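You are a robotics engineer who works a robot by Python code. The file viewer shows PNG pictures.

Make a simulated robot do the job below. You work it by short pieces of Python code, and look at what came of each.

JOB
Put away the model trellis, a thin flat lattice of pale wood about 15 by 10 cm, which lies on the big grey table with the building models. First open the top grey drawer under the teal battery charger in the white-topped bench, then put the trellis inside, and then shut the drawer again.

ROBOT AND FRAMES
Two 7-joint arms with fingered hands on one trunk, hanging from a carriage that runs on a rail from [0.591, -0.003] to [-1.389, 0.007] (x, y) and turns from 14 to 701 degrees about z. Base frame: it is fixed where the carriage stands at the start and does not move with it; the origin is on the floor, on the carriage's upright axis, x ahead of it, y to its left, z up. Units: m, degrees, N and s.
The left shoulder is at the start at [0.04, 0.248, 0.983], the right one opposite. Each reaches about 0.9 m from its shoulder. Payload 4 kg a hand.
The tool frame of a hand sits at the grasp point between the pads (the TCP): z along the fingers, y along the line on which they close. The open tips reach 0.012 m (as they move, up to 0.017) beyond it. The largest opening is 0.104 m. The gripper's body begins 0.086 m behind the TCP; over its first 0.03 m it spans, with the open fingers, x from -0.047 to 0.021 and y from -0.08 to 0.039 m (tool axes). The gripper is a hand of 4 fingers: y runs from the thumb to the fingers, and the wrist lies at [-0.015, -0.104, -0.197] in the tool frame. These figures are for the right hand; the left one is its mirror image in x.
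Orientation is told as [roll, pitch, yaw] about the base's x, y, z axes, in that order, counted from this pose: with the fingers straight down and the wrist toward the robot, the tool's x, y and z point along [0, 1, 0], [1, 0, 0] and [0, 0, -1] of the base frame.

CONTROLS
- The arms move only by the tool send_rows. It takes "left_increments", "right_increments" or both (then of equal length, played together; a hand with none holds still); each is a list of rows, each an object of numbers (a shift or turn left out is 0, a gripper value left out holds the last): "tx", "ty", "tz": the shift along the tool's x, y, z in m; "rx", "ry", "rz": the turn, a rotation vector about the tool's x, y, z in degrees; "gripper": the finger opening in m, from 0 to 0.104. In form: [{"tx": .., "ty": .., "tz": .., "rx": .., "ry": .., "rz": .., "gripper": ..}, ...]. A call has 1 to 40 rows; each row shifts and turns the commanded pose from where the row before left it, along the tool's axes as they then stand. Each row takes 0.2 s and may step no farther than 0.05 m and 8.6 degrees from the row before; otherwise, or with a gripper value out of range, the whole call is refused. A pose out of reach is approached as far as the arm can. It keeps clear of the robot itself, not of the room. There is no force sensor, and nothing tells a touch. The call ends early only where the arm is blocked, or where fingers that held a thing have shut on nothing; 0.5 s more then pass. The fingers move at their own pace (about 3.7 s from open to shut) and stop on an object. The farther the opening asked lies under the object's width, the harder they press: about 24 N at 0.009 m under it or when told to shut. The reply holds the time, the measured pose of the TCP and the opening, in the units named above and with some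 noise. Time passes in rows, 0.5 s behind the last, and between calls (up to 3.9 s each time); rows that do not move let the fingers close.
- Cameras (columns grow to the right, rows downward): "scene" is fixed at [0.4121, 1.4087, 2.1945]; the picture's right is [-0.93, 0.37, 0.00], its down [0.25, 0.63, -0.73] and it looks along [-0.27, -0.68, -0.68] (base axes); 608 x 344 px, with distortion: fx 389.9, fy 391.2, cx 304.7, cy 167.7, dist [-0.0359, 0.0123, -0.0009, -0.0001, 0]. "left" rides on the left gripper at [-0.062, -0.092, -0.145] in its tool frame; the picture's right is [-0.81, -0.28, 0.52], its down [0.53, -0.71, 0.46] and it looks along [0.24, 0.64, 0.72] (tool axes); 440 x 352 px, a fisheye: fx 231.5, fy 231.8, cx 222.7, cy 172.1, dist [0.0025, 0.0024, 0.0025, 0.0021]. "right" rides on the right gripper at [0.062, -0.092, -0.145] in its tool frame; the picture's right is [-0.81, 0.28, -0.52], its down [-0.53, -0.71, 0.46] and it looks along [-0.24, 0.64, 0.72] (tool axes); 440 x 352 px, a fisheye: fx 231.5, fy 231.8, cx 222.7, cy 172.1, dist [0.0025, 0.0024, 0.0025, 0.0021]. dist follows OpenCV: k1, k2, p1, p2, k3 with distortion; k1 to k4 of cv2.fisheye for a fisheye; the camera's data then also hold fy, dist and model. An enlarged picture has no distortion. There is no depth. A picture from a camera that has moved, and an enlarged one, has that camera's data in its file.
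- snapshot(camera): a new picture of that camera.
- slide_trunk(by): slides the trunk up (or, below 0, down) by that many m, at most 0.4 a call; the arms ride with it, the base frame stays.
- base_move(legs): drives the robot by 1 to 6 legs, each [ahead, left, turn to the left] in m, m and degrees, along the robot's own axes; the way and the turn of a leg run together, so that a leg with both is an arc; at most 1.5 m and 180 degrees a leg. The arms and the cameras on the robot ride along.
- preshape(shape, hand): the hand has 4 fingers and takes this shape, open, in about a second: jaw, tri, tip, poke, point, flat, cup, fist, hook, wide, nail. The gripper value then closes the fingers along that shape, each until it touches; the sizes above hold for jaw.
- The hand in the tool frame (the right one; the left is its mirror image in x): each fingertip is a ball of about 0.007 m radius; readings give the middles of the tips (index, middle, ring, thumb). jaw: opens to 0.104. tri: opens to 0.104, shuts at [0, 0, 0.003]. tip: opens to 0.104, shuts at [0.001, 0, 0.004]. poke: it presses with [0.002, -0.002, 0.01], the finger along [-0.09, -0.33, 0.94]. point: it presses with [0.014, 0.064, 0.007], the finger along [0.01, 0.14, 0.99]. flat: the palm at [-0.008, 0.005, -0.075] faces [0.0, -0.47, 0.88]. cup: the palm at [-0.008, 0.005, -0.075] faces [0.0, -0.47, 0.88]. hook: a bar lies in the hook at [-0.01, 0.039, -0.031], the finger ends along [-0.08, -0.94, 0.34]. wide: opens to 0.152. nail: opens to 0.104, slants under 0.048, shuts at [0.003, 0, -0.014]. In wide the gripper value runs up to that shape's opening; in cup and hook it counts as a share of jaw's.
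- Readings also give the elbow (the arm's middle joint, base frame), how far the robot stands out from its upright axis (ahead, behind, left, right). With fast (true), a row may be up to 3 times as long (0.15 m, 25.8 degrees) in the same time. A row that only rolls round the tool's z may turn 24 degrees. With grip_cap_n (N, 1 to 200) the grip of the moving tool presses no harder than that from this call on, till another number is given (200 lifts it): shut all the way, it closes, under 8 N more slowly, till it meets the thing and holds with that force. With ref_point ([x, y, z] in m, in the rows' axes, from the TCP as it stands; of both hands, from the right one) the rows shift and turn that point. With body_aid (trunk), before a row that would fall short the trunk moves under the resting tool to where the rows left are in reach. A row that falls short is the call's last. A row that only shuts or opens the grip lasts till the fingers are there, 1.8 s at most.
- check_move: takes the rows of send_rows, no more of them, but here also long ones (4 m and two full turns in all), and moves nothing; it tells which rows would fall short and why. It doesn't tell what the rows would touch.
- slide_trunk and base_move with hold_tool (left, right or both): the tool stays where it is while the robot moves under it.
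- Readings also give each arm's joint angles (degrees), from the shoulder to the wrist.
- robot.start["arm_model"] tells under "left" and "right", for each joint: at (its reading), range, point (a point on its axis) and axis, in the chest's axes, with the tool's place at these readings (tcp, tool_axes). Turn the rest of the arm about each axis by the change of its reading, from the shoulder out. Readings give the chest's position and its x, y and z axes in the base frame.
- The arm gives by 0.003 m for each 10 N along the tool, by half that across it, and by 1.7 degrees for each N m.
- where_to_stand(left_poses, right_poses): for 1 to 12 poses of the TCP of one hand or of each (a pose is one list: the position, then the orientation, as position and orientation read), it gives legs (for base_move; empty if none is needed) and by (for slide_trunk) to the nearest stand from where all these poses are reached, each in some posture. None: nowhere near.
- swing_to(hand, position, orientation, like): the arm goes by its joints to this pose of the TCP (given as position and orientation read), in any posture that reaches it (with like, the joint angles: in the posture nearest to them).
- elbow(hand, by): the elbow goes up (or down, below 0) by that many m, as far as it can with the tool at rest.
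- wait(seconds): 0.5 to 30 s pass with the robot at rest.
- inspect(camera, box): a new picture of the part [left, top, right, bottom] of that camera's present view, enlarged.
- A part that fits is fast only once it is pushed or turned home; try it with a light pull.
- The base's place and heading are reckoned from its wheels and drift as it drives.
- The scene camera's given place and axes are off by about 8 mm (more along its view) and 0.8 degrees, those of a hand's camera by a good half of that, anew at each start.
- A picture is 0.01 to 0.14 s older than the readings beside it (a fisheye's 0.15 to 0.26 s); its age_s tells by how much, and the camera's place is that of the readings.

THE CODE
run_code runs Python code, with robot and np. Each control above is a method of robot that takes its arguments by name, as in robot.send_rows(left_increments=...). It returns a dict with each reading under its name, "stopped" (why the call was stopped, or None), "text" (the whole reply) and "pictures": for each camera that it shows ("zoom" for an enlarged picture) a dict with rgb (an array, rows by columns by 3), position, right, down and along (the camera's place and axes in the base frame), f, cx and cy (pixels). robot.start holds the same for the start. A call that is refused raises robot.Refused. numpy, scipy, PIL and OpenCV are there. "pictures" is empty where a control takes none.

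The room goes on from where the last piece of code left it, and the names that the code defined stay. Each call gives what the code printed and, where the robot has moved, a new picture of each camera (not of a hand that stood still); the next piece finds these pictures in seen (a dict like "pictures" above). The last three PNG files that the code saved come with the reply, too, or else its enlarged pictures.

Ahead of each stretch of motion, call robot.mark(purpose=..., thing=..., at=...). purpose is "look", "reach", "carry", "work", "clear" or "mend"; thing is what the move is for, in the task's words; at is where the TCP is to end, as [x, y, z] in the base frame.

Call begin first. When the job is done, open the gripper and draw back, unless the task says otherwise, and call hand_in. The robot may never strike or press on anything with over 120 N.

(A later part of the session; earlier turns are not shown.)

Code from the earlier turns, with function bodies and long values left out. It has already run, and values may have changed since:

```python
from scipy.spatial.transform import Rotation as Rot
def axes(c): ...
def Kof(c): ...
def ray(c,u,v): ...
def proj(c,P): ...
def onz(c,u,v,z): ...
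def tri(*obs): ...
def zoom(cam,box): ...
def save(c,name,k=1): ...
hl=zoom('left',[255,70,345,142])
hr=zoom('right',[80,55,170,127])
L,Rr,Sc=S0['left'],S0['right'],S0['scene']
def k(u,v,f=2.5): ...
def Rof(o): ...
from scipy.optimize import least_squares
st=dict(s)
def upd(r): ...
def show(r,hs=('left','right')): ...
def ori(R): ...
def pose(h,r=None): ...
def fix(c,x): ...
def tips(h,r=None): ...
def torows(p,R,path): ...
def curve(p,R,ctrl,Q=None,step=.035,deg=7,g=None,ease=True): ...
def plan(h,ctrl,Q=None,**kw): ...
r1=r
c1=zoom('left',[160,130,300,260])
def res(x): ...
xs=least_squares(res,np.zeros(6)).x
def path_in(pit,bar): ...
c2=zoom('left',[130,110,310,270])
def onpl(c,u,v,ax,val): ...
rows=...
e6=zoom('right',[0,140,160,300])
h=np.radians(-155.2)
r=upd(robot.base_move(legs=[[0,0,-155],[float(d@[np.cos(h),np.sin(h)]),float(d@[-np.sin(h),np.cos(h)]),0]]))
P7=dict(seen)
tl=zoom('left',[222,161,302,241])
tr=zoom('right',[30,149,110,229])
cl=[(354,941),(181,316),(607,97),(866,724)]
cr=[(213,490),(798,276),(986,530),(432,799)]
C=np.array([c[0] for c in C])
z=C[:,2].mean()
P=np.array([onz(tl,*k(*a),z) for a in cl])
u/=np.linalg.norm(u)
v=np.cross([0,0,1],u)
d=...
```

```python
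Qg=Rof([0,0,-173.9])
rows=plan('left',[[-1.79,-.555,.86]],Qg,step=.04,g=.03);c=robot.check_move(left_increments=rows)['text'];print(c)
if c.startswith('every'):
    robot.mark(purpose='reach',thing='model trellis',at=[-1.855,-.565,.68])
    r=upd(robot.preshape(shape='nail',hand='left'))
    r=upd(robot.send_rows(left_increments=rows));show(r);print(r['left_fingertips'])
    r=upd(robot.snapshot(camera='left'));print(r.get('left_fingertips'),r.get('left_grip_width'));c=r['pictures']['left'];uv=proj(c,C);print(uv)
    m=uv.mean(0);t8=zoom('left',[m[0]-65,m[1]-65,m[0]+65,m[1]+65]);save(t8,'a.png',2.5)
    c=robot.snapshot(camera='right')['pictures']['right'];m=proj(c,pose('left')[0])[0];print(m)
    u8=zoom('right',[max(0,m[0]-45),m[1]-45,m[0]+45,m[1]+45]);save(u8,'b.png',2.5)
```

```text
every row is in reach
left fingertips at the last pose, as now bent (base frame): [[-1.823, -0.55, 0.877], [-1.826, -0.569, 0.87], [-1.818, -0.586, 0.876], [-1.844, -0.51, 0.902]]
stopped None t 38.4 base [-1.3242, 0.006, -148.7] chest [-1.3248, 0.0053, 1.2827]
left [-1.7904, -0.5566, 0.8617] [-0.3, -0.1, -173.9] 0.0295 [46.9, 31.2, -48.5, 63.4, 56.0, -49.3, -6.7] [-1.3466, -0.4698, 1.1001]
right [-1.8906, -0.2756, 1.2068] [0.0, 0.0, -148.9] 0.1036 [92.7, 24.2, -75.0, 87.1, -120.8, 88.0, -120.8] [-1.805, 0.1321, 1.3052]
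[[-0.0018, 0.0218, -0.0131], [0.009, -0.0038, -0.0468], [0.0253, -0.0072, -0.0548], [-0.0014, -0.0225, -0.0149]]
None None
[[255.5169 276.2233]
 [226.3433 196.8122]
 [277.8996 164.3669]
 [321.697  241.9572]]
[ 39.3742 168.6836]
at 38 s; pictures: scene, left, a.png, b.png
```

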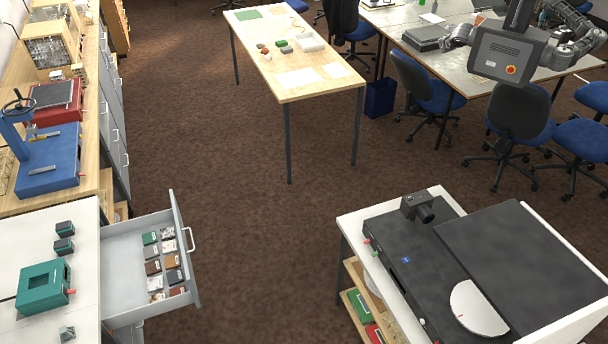

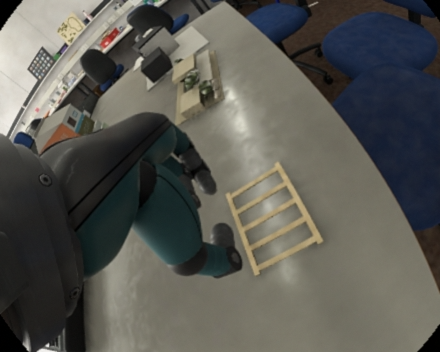

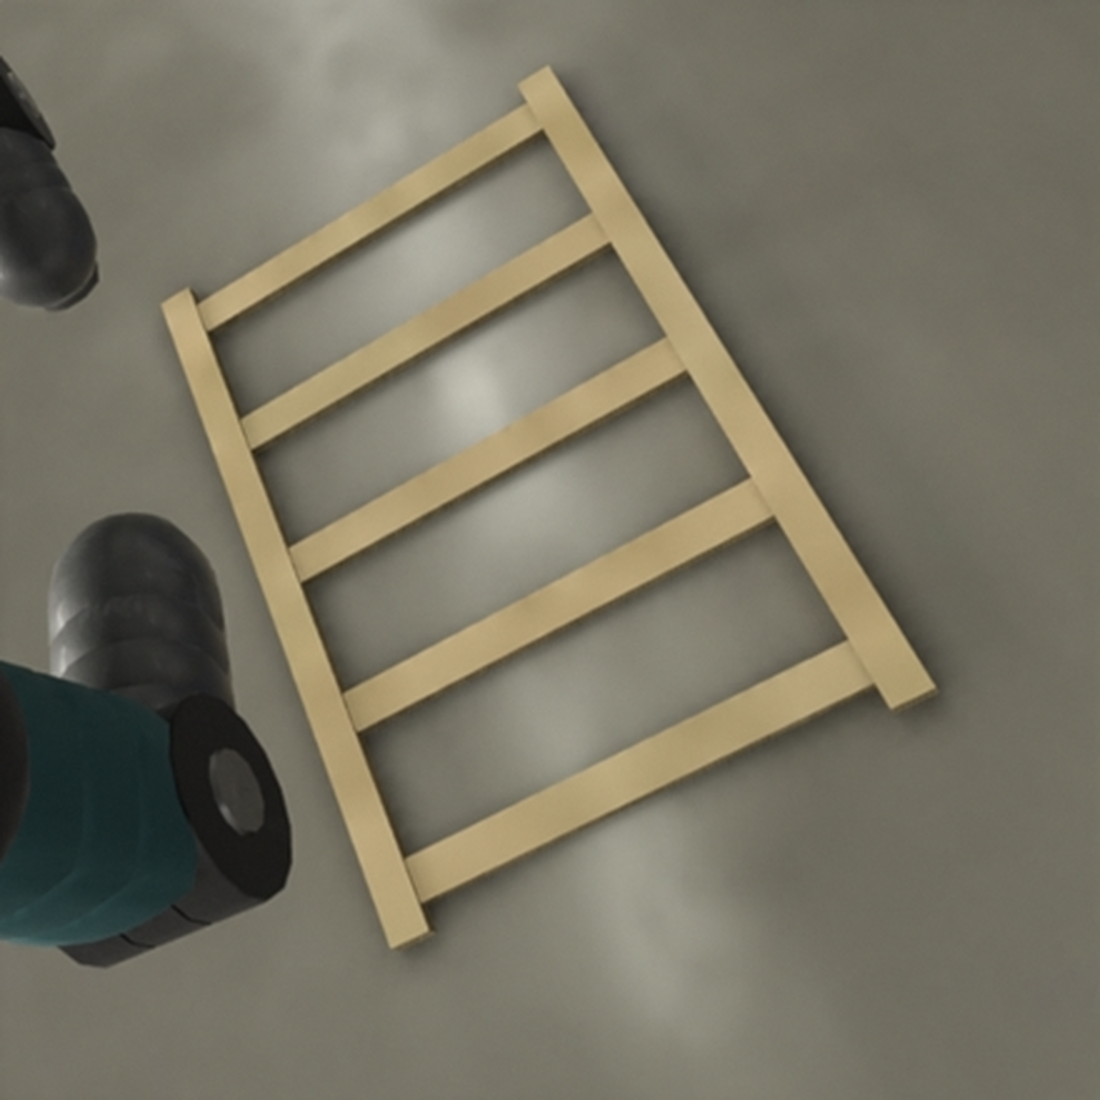

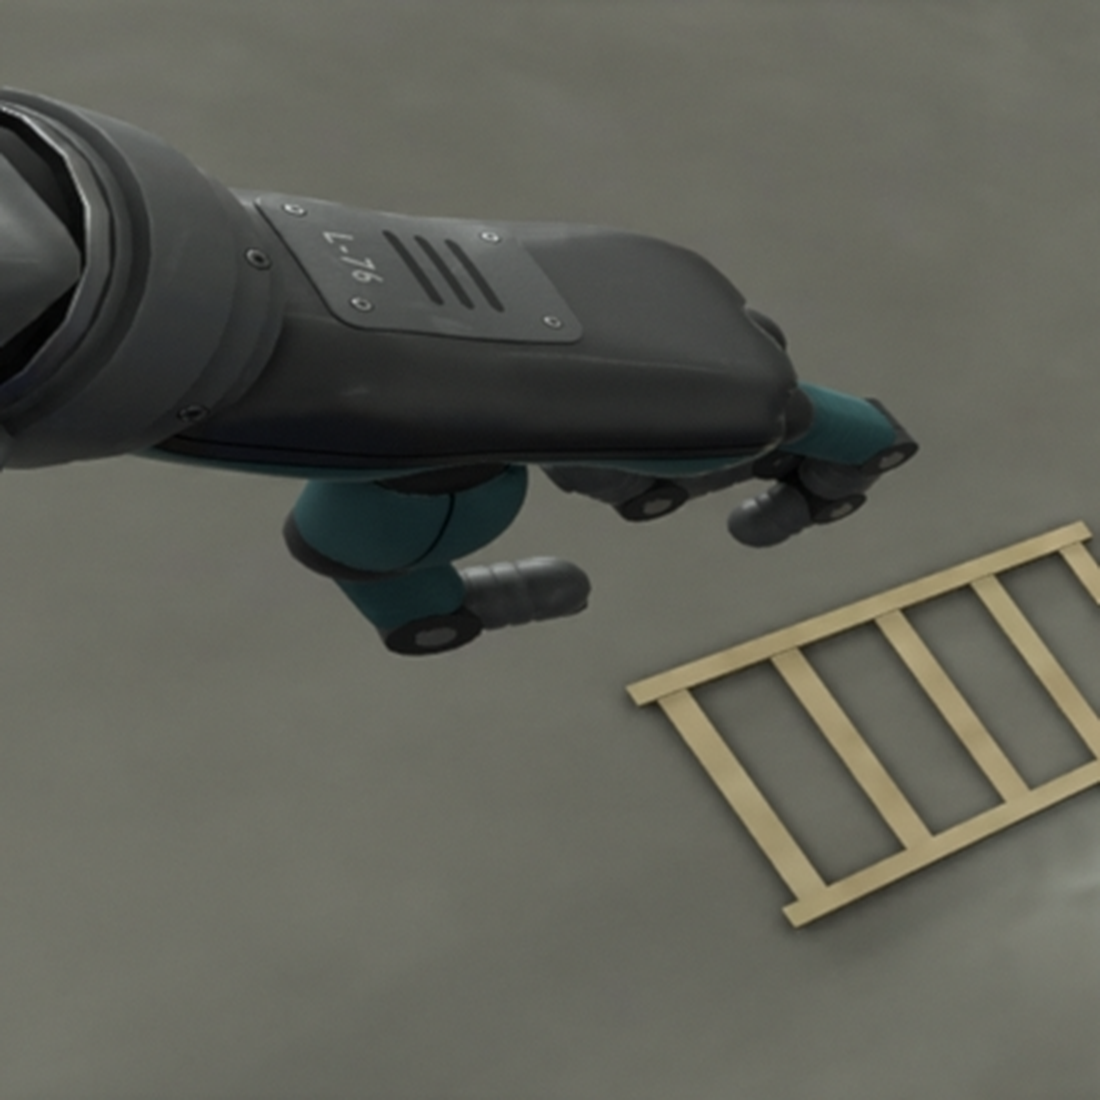

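```python
r8=dict(st)
def mfix(c,x,n=None):
    c=dict(c);A=axes(c);c['position']=np.array(c['position'])+A@x[3:6];A=A@Rot.from_rotvec(x[:3]).as_matrix()
    c['right'],c['down'],c['along']=A.T
    return c if n is None else fix(c,n)
def rect(t):
    u=np.array([np.cos(t[3]),np.sin(t[3]),0]);v=np.cross([0,0,1],u)
    return np.array([t[:3]+a*u*t[4]/2+b*v*t[5]/2 for a,b in[(-1,1),(1,1),(1,-1),(-1,-1)]])
def hnd(h): return np.array([[h[0],h[1],h[3]],[h[0],h[2],h[3]],[h[4],h[1],h[3]],[h[4],h[2],h[3]]])
K=lambda l,f=2.5:[None if a is None else k(*a,f) for a in l]
V=[(0,tl,'T',K(cl)),(1,tr,'T',K(cr)),(0,t8,'T',K([(391,949),(160,304),(548,64),(938,686)])),
   (0,hl,'H',[(78,312),(282,173),(101,343),(315,202)]),(1,hr,'H',[(131,143),(379,314),(83,168),(350,347)]),
   (0,c1,'H',K([None,None,(197,835),(968,360)])),(0,c2,'H',K([(113,476),(518,219),None,None],1.5))]
FT=[(0,t8,tips('left',r8)[0],k(42,252)),(0,t8,tips('left',r8)[3],k(135,590)),(1,u8,tips('left',r8)[0],k(756,520)),(1,u8,tips('left',r8)[3],k(560,586))]+[(0,c1,tips('left',r1)[i],k(*a)) for i,a in enumerate([(388,352),(286,430),(150,528)])]
def bundle(V,FT):
    def res(x):
        M=x[:12].reshape(2,6);t=x[12:18];h=x[18:23];N=x[23:].reshape(-1,6);o=[(M/[.005,.005,.005,.003,.003,.004]).ravel(),(N/[.0012,.0012,.0012,.0006,.0006,.0006]).ravel()]
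        for (i,c,kind,pp),n in zip(V,N):
            uv=proj(mfix(c,M[i],n),rect(t) if kind=='T' else hnd(h))
            o+=[(a-b)/(.6 if kind=='T' else 2) for a,b in zip(uv,pp) if b is not None]
        for i,c,P,u in FT:
            oo,d=ray(mfix(c,M[i]),*u);o.append(np.cross(P-oo,d)/(.001 if i==0 else .0015))
        return np.concatenate(o)
    x0=np.r_[np.zeros(12),-1.86,-.567,.67,np.radians(-173.9),.157,.112,.871,.228,.088,.728,.835,np.zeros(6*len(V))]
    so=least_squares(res,x0,x_scale=.001);sd=np.sqrt(np.diag(np.linalg.inv(so.jac.T@so.jac)));x=so.x
    print('cost',so.cost*2,len(so.fun),'\nmounts',x[:12],'\ntrellis',x[12:18],np.degrees(x[15]),sd[12:18],'\nhandle',x[18:23]);return x
X=bundle(V,FT)
ML,MR=X[:6],X[6:12]
for leg in ([],):
    print(robot.where_to_stand(left_poses=[[float(X[12]),float(X[13]),float(X[14]-.012),0,0,-173.9]])['text'])
zc=zoom('right',[20,230,180,352]);save(zc,'a.png',2)
e8=zoom('left',[295,222,335,254]);save(e8,'b.png',2)
f8=zoom('left',[170,160,270,280]);save(f8,'c.png',2)
```

```text
cost 36.557956311950534 123 
mounts [ 0.0052 -0.0031 -0.0008 -0.0007  0.0012 -0.0038 -0.0014 -0.0047  0.002
 -0.0006 -0.0014 -0.0051] 
trellis [-1.853  -0.5616  0.6944 -3.0372  0.1532  0.1081] -174.02010166257054 [0.0014 0.0011 0.0021 0.0027 0.0007 0.0005] 
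handle [0.8713 0.2316 0.0901 0.7295 0.8388]
legs: [[0.0293, -0.0182, 0.0], [0.0, 0.0, -15.0]]
by: -0.3
at 38 s; pictures: scene, a.png, b.png, c.png
```

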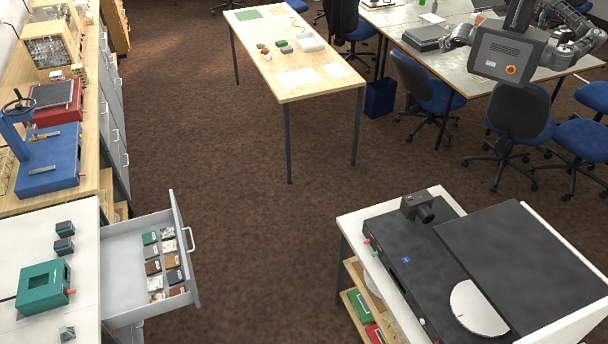

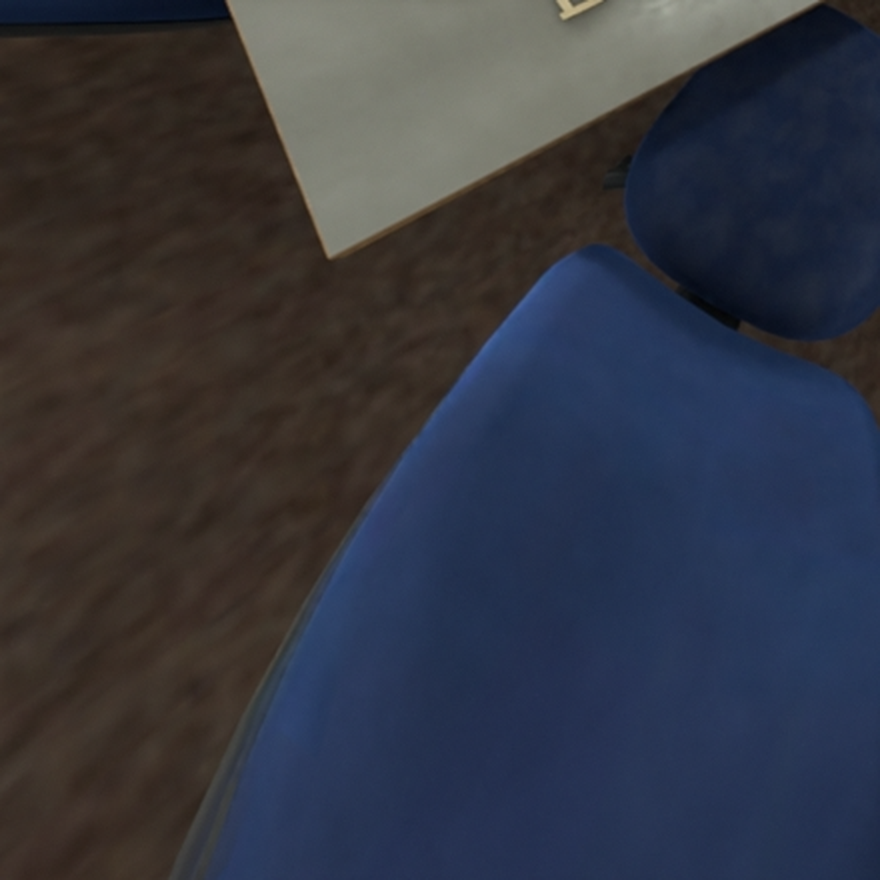

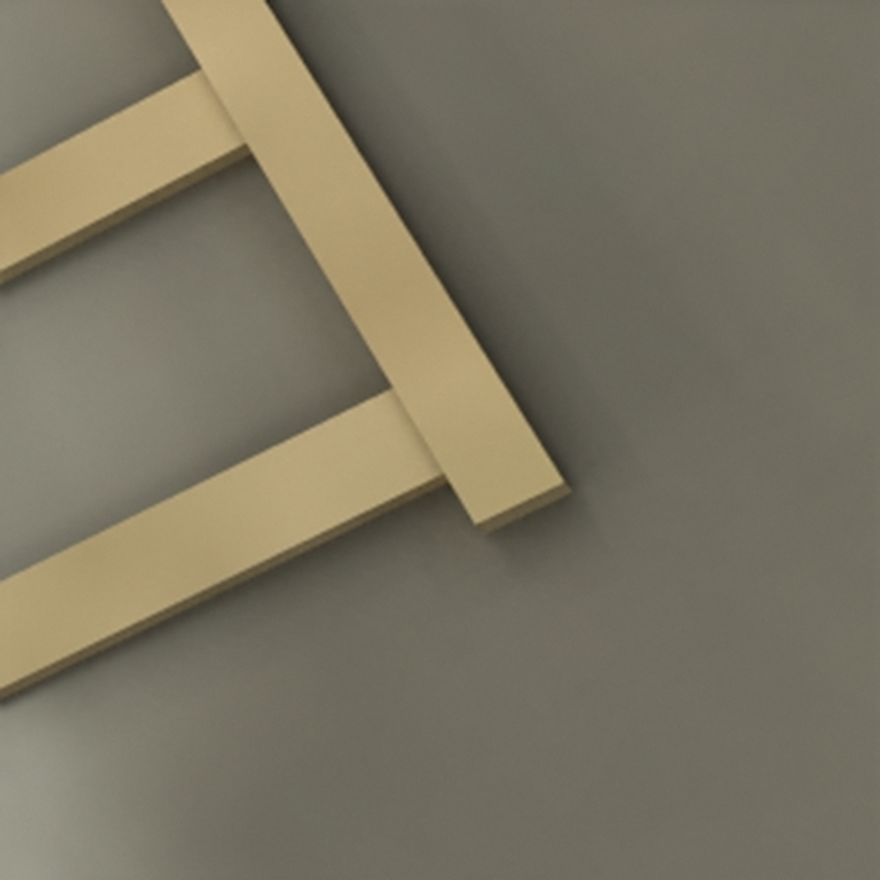

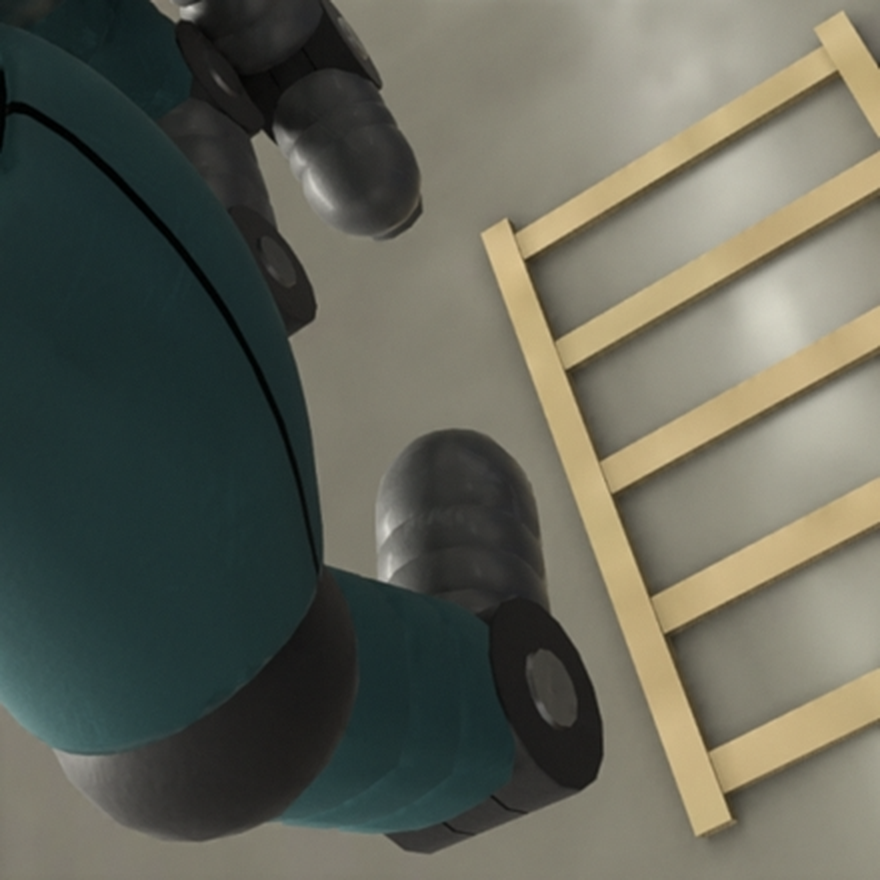

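```python
E=mfix(e8,ML);zt_=X[14]
for a,b in[((563,483),(571,491)),((476,524),(485,534))]:
    P=onz(E,*k(*a,2),zt_);print([ (t,(proj(E,P-[0,0,t])[0]*2+.5).round(1)) for t in(.003,.004,.005)],b)
print('thumb joint',(tri((mfix(t8,ML),*k(238,792)),(mfix(u8,MR),*k(436,636)))[0]-pose('left')[0])@pose('left')[1])
h=np.radians(-148.7-9);d=np.array([-.055,0])
robot.mark(purpose='reach',thing='model trellis',at=[-1.853,-.562,.685])
r=upd(robot.base_move(legs=[[float(d@[np.cos(h),np.sin(h)]),float(d@[-np.sin(h),np.cos(h)]),-18]],hold_tool='left'));show(r)
print(robot.check_move(left_increments=plan('left',[[-1.853,-.562,.68]],Qg))['text'])
```

```text
[(0.003, array([568.7, 490.8])), (0.004, array([570.7, 493.4])), (0.005, array([572.6, 496. ]))] (571, 491)
[(0.003, array([482.3, 531.4])), (0.004, array([484.5, 533.9])), (0.005, array([486.6, 536.4]))] (485, 534)
thumb joint [-0.0083 -0.0455 -0.0197]
stopped None t 41.7 base [-1.3804, 0.006, -167.2] chest [-1.3807, 0.0073, 1.2828]
left [-1.7942, -0.5554, 0.861] [-0.1, -0.4, -174.3] 0.0295 [17.6, 71.4, -38.5, 94.4, 60.3, -36.0, 15.2] [-1.3536, -0.5492, 1.175]
right [-2.0061, -0.0844, 1.2063] [0.0, 0.0, -167.1] 0.1036 [92.8, 24.2, -75.0, 87.0, -120.8, 88.0, -120.8] [-1.7981, 0.274, 1.3033]
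every row is in reach
left fingertips at the last pose, as now bent (base frame): [[-1.874, -0.561, 0.693], [-1.847, -0.569, 0.727], [-1.843, -0.585, 0.735], [-1.83, -0.556, 0.695]]
at 42 s; pictures: scene, right
```

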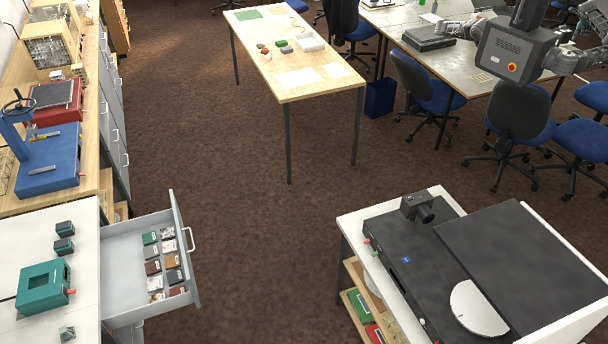

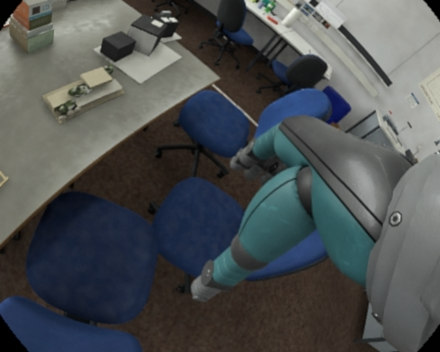

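```python
m=proj(fix(Sc,xs),pose('left')[0])[0];print(m)
g9=zoom('scene',[m[0]-25,m[1]-18,m[0]+25,m[1]+12]);save(g9,'a.png',2.5)
t9=zoom('left',[205,155,335,285]);save(t9,'b.png',2.5)
f9=zoom('left',[160,130,230,200]);save(f9,'c.png',2)
print(proj(mfix(t9,ML),rect(X[12:18]))*2.5+.75)
```

```text
[482.3259  61.9158]
[[399.8319 960.2754]
 [164.1551 312.4389]
 [549.7093  71.0193]
 [945.5751 692.7608]]
at 42 s; pictures: a.png, b.png, c.png
```

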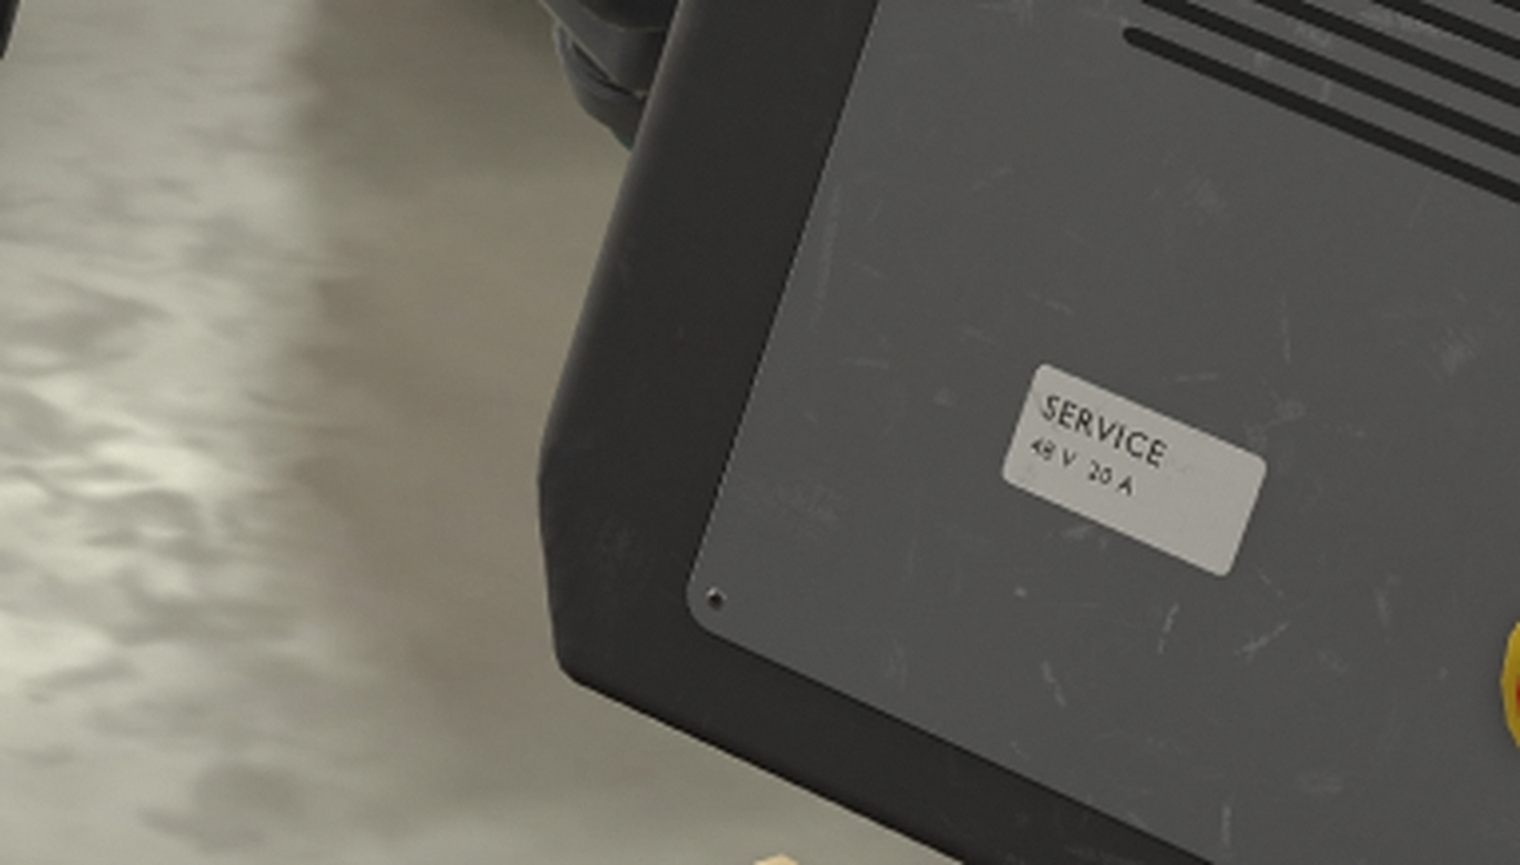

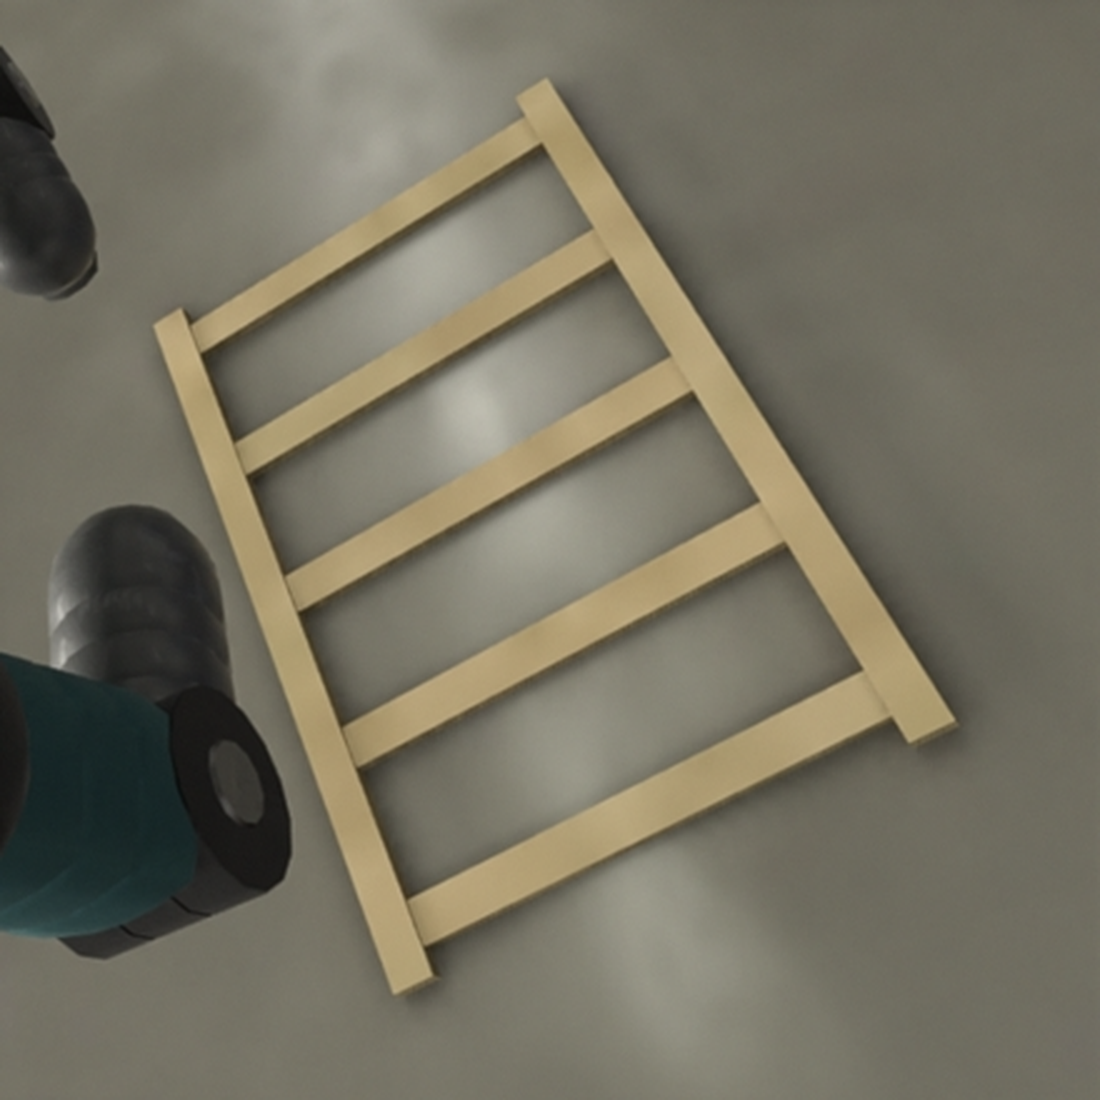

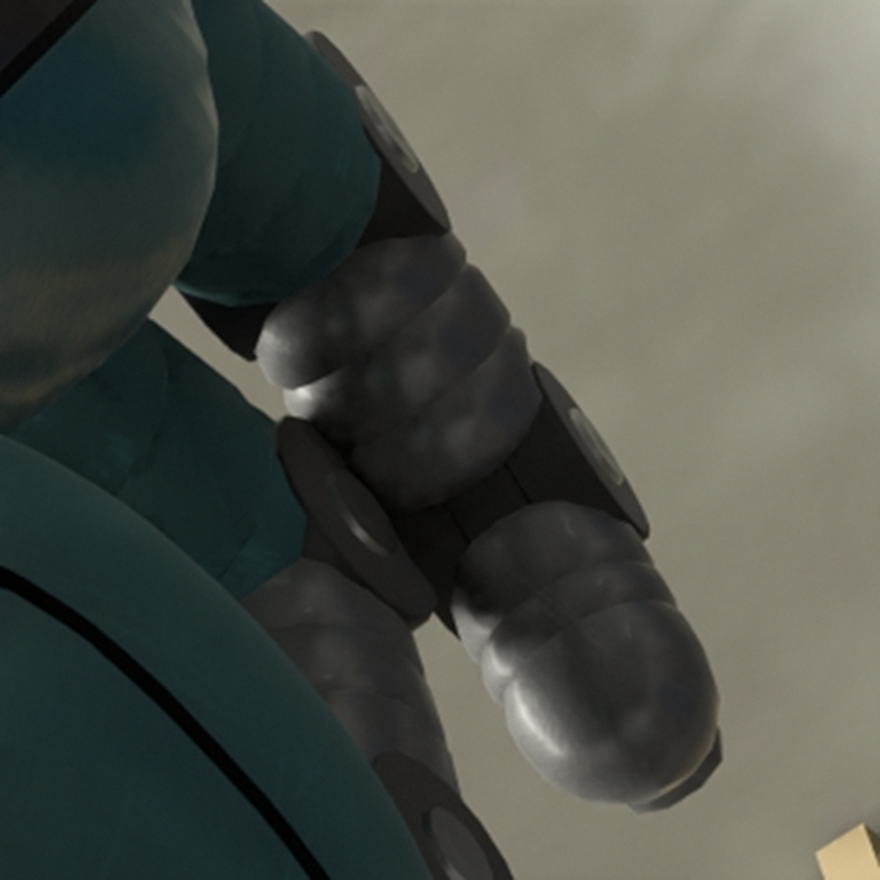

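```python
p8,R8=pose('left',r8)
def totool(c,p,R):
    c=dict(c);c['position']=(np.array(c['position'])-p)@R;c['right'],c['down'],c['along']=(R.T@axes(c)).T;return c
T8=totool(mfix(t8,ML),p8,R8);U8=totool(mfix(u8,MR),p8,R8);F9=totool(mfix(f9,ML),*pose('left'))
print('thumb tip',tri((T8,*k(135,590)),(U8,*k(560,586))),'joint',tri((T8,*k(238,792)),(U8,*k(436,636))))
print('index tip',tri((F9,*k(612,700,2)),(U8,*k(756,520))),'joint',tri((F9,*k(597,447,2)),(U8,*k(838,508))),'pip',tri((F9,*k(387,128,2)),(U8,*k(890,458))),'nail',onpl(F9,*k(690,795,2),0,-.002))
def fit(views,t0,free=(0,1,2,3)):
    def res(y):
        t=t0.copy();t[list(free)]=y
        return np.concatenate([a-b for c,pp in views for a,b in zip(proj(mfix(c,ML),rect(t)),pp) if b is not None])
    so=least_squares(res,t0[list(free)],x_scale=.001);t=t0.copy();t[list(free)]=so.x;print(t,np.degrees(t[3]),so.fun.round(1));return t
c9=K([(394,993),(152,325),(545,77),(958,720)])
T9=fit([(t9,c9)],X[12:18])
```

```text
thumb tip (array([-0.0012, -0.0208, -0.0119]), [0.0006, 0.0006]) joint (array([-0.0083, -0.0455, -0.0197]), [0.0006, 0.0006])
index tip (array([-0.0008,  0.0218, -0.0127]), [0.0005, 0.0005]) joint (array([-0.0072,  0.0387, -0.0165]), [0.0006, 0.0006]) pip (array([-0.0096,  0.0522, -0.0388]), [0.0008, 0.0008]) nail [-0.002   0.0144 -0.0092]
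[-1.8467 -0.5619  0.7016 -3.0332  0.1532  0.1081] -173.79175847001517 [ 0.2  0.7  0.2 -0.2  0.3 -0.1 -0.5 -0.4]
at 42 s; pictures: none, as the robot has not moved
```

```python
Qg=Rof([0,0,-173.8]);mid=np.array([-.0015,0,0])
g=np.r_[T9[:2]+[-.001,0],.722]-Qg@mid;p,R=pose('left')
robot.mark(purpose='reach',thing='model trellis',at=[float(g[0]),float(g[1]),.69])
r=upd(robot.send_rows(left_increments=plan('left',[g+[0,0,.06],g],Qg,step=.028,g=.018)));show(r,['left']);print(r['left_fingertips'])
t10=zoom('left',[130,90,350,310]);save(t10,'a.png',2.5)
print(proj(mfix(t10,ML),rect(T9))*2.5+.75)
f10=zoom('left',[175,165,275,265]);save(f10,'b.png',2.5)
```

```text
stopped None t 43.7 base [-1.3805, 0.0061, -167.2] chest [-1.3808, 0.0078, 1.2828]
left [-1.8452, -0.563, 0.7225] [0.0, 0.4, -173.9] 0.0175 [26.6, 46.9, -43.8, 60.5, 63.3, -29.0, -6.5] [-1.4382, -0.4898, 1.0815]
[[-0.003, 0.0154, -0.0144], [0.009, -0.0038, -0.0468], [0.0253, -0.0072, -0.0548], [-0.0022, -0.0156, -0.0142]]
[[ 387.3723 1095.7921]
 [ 259.6855  441.8251]
 [ 582.6848  221.0631]
 [ 969.7671  840.6392]]
at 44 s; pictures: scene, left, a.png, b.png
```

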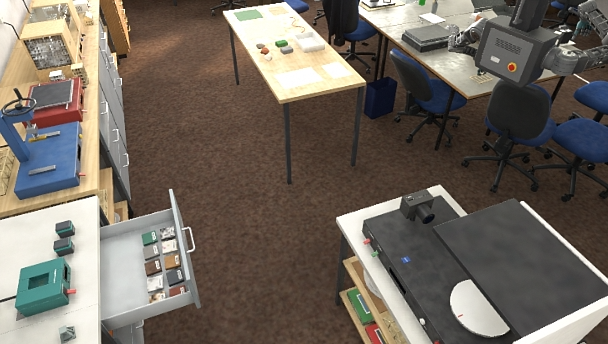

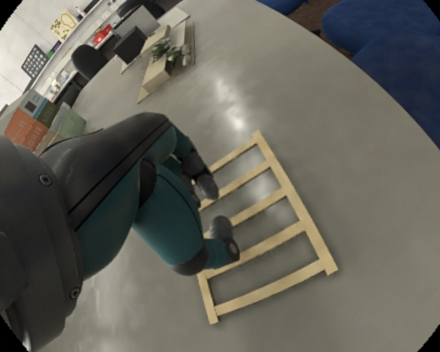

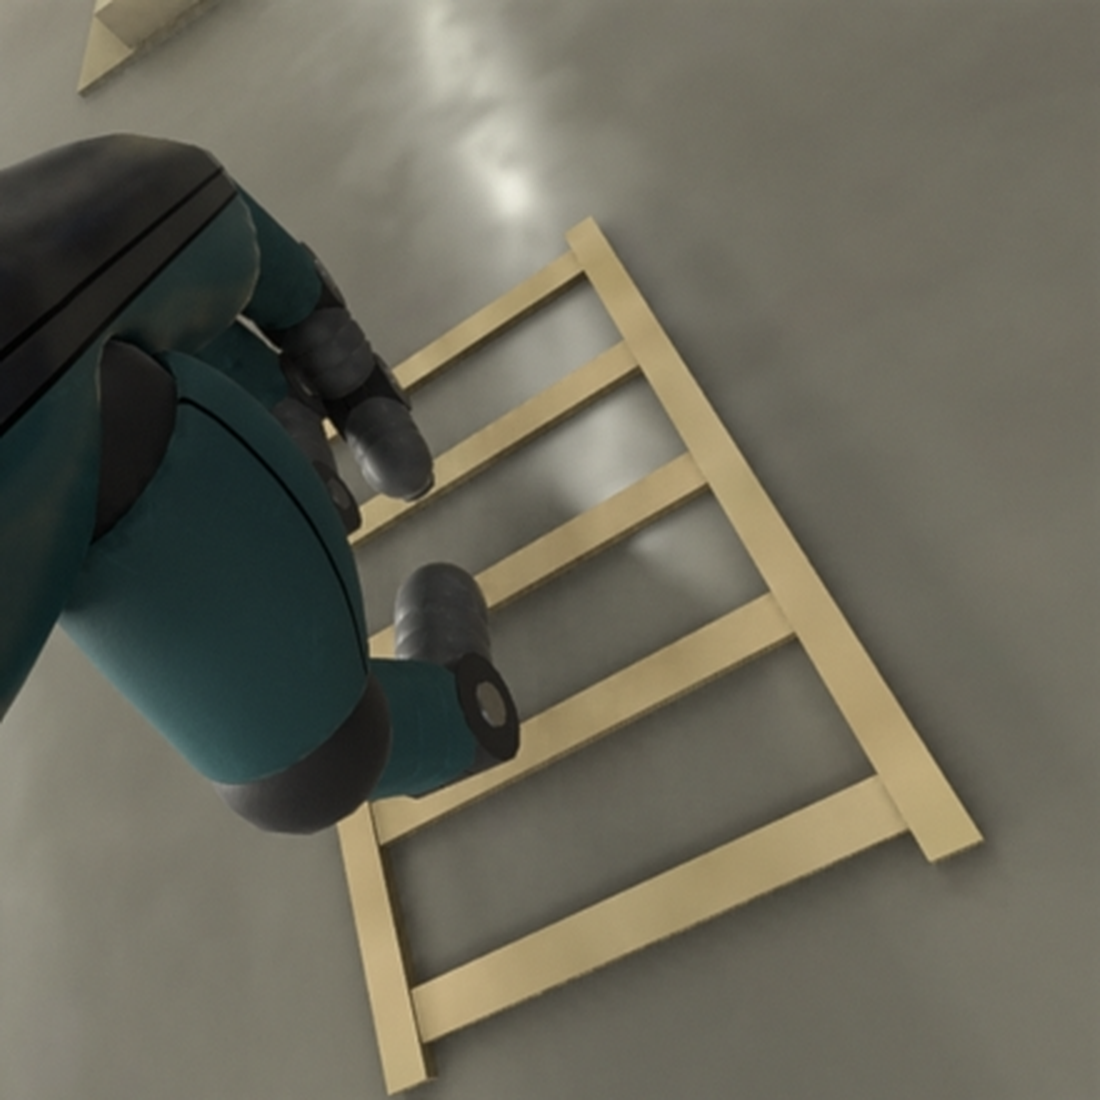

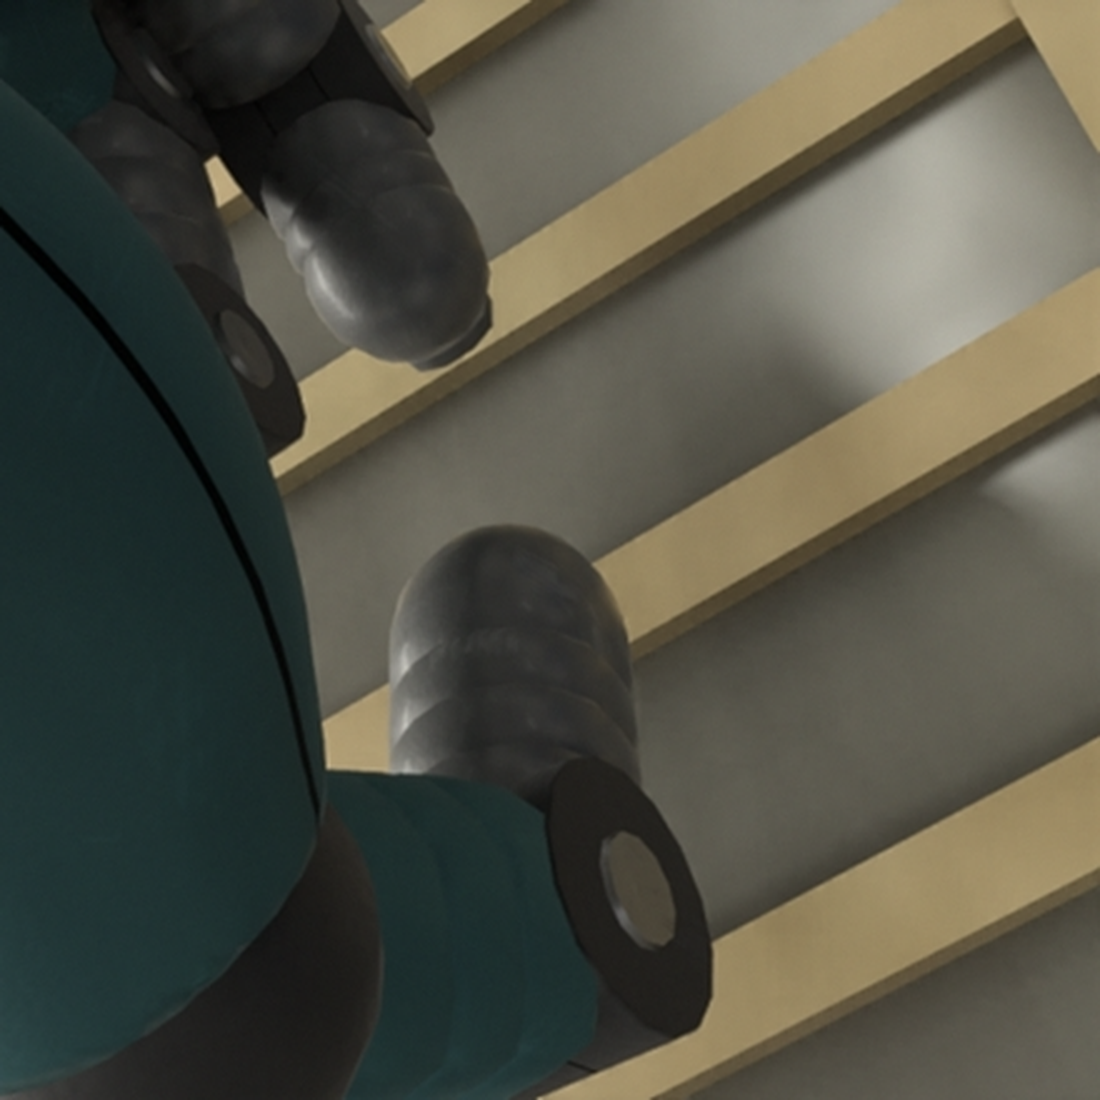

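```python
r10=dict(st)
c10=K([(388,1093),None,(591,214),(984,839)])
T10=fit([(t10,c10)],T9);T10b=fit([(t10,c10),(t9,c9)],T9,free=(0,1,2,3,4,5))
p,R=pose('left');Ff=mfix(f10,ML)
print(proj(Ff,tips('left')[[0,3]])*2.5+.75)
for T in(T10,T10b):
    print('centre in tool',(T[:3]-p)@R,[((onz(Ff,*k(*a),T[2]-.0003)-p)@R).round(4) for a in[(595,565),(633,643),(1098,270),(1098,376)]])
    P=onz(Ff,*k(633,643),T[2]);print([(proj(Ff,P-[0,0,t])[0]*2.5+.75).round(1) for t in(.002,.003,.004)])
```

```text
[-1.8466 -0.5596  0.7033 -3.0405  0.1532  0.1081] -174.2082301799689 [ 0.6  0.1 -0.2 -0.7 -0.4  0.3]
[-1.8468 -0.5612  0.7016 -3.035   0.1534  0.1091] -173.89166386241365 [-0.2  1.1 -1.6  1.7 -2.8  0.   0.2  0.6  0.5 -0.7  2.3 -1.4  2.  -1.1]
[[411.1081 259.1565]
 [513.1679 612.4652]]
centre in tool [-0.0036  0.0011  0.0192] [array([0.0043, 0.0043, 0.0194]), array([ 0.0034, -0.0038,  0.0195]), array([-0.0445,  0.0042,  0.0194]), array([-0.0405, -0.0039,  0.0195])]
[array([644.6, 649.9]), array([650.4, 653.2]), array([656.1, 656.6])]
centre in tool [-0.002   0.0015  0.0209] [array([0.005 , 0.0053, 0.0212]), array([ 0.0041, -0.0028,  0.0212]), array([-0.0443,  0.0052,  0.0212]), array([-0.0403, -0.0029,  0.0212])]
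[array([644.5, 649.8]), array([650.2, 653.1]), array([655.9, 656.4])]
at 44 s; pictures: none, as the robot has not moved
```

```python
p,R=pose('left');g=p+R@np.array([0,.0005,0]);g[2]=.692
r=upd(robot.send_rows(left_increments=plan('left',[g],step=.008)));show(r,['left']);print(r['left_fingertips'],tips('left')[[0,3]])
t11=zoom('left',[110,70,350,310]);save(t11,'a.png',2.5)
print(proj(mfix(t11,ML),rect(T10))*2.5+.75)
f11=zoom('left',[175,165,275,265]);save(f11,'b.png',2.5)
```

```text
stopped None t 45.2 base [-1.3805, 0.0061, -167.2] chest [-1.3811, 0.0073, 1.2829]
left [-1.8497, -0.564, 0.6955] [-0.1, 0.0, -173.8] 0.0188 [27.8, 42.6, -44.0, 52.8, 67.6, -26.3, -14.0] [-1.4504, -0.4742, 1.0673]
[[-0.0029, 0.0145, -0.0148], [0.009, -0.0038, -0.0468], [0.0253, -0.0072, -0.0548], [-0.0035, -0.017, -0.0163]] [[-1.8644 -0.5627  0.7103]
 [-1.8332 -0.5587  0.7118]]
[[ 367.93   1138.0066]
 [ 283.1414  466.6273]
 [ 602.7191  243.0977]
 [ 991.957   875.4896]]
at 45 s; pictures: scene, left, a.png, b.png
```

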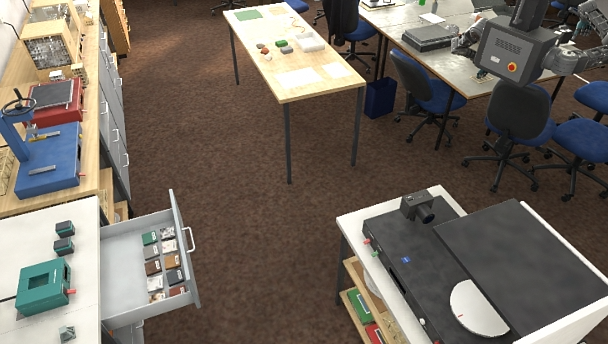

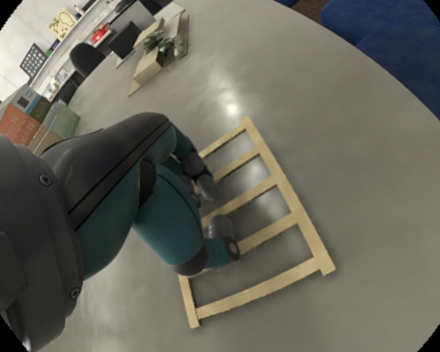

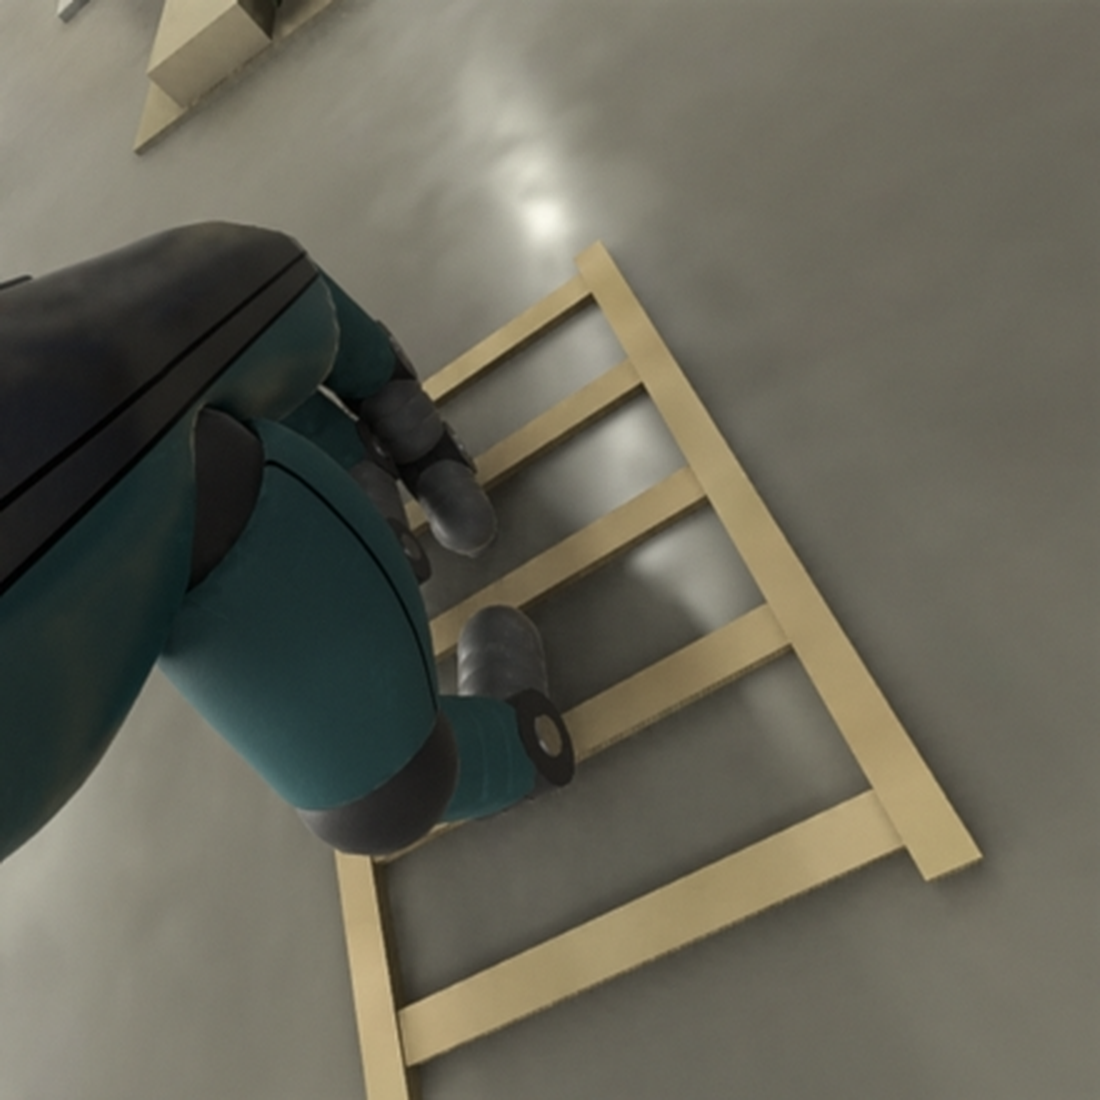

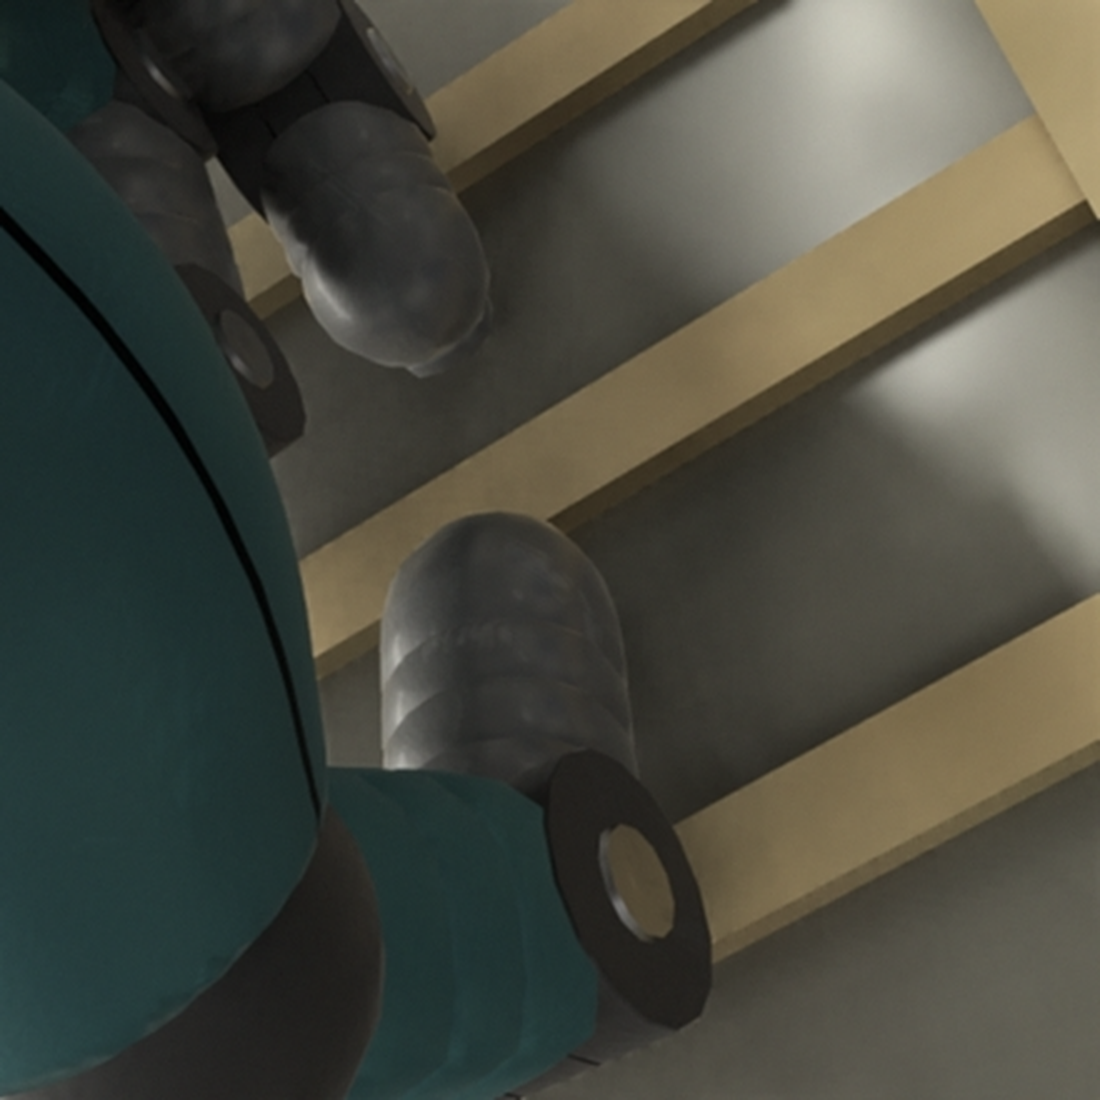

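```python
g11=zoom('scene',[466,66,498,86]);save(g11,'a.png',2.5)
p,R=pose('left')
Ff=mfix(f11,ML);Tt=mfix(t11,ML)
for z in(.7015,.7035,.7055):
    a,b=onz(Tt,*k(599,240),z),onz(Tt,*k(983,856),z);c_,d_=onz(Tt,*k(398,1011),z),onz(Tt,*k(874,790),z)
    print(z,np.linalg.norm(a-b),np.linalg.norm(c_-d_),[((onz(Ff,*k(*a),z-.0003)-p)@R).round(4) for a in[(300,560),(550,520)]])
T0=mfix(t10,ML);print(np.linalg.norm(onz(T0,*k(410,990),.7033)-onz(T0,*k(876,774),.7033)))
print(proj(Ff,tips('left')[[0,3]])*2.5+.75)
n11=zoom('left',[192,178,232,218]);im=np.clip(n11['rgb'].astype(float)*2,0,255);save({'rgb':im},'b.png',2)
```

```text
0.7015 0.15460052205020783 0.0913403809523573 [array([ 0.0169,  0.0032, -0.0057]), array([-0.0042, -0.0054, -0.0057])]
0.7035 0.15242044443219185 0.09005235735777582 [array([ 0.0158,  0.0018, -0.0077]), array([-0.005 , -0.0066, -0.0077])]
0.7055 0.1502403668141761 0.08876433376319443 [array([ 0.0147,  0.0004, -0.0097]), array([-0.0058, -0.0079, -0.0097])]
0.09115462724132971
[[403.081  273.5326]
 [509.7123 617.2155]]
at 45 s; pictures: a.png, b.png
```

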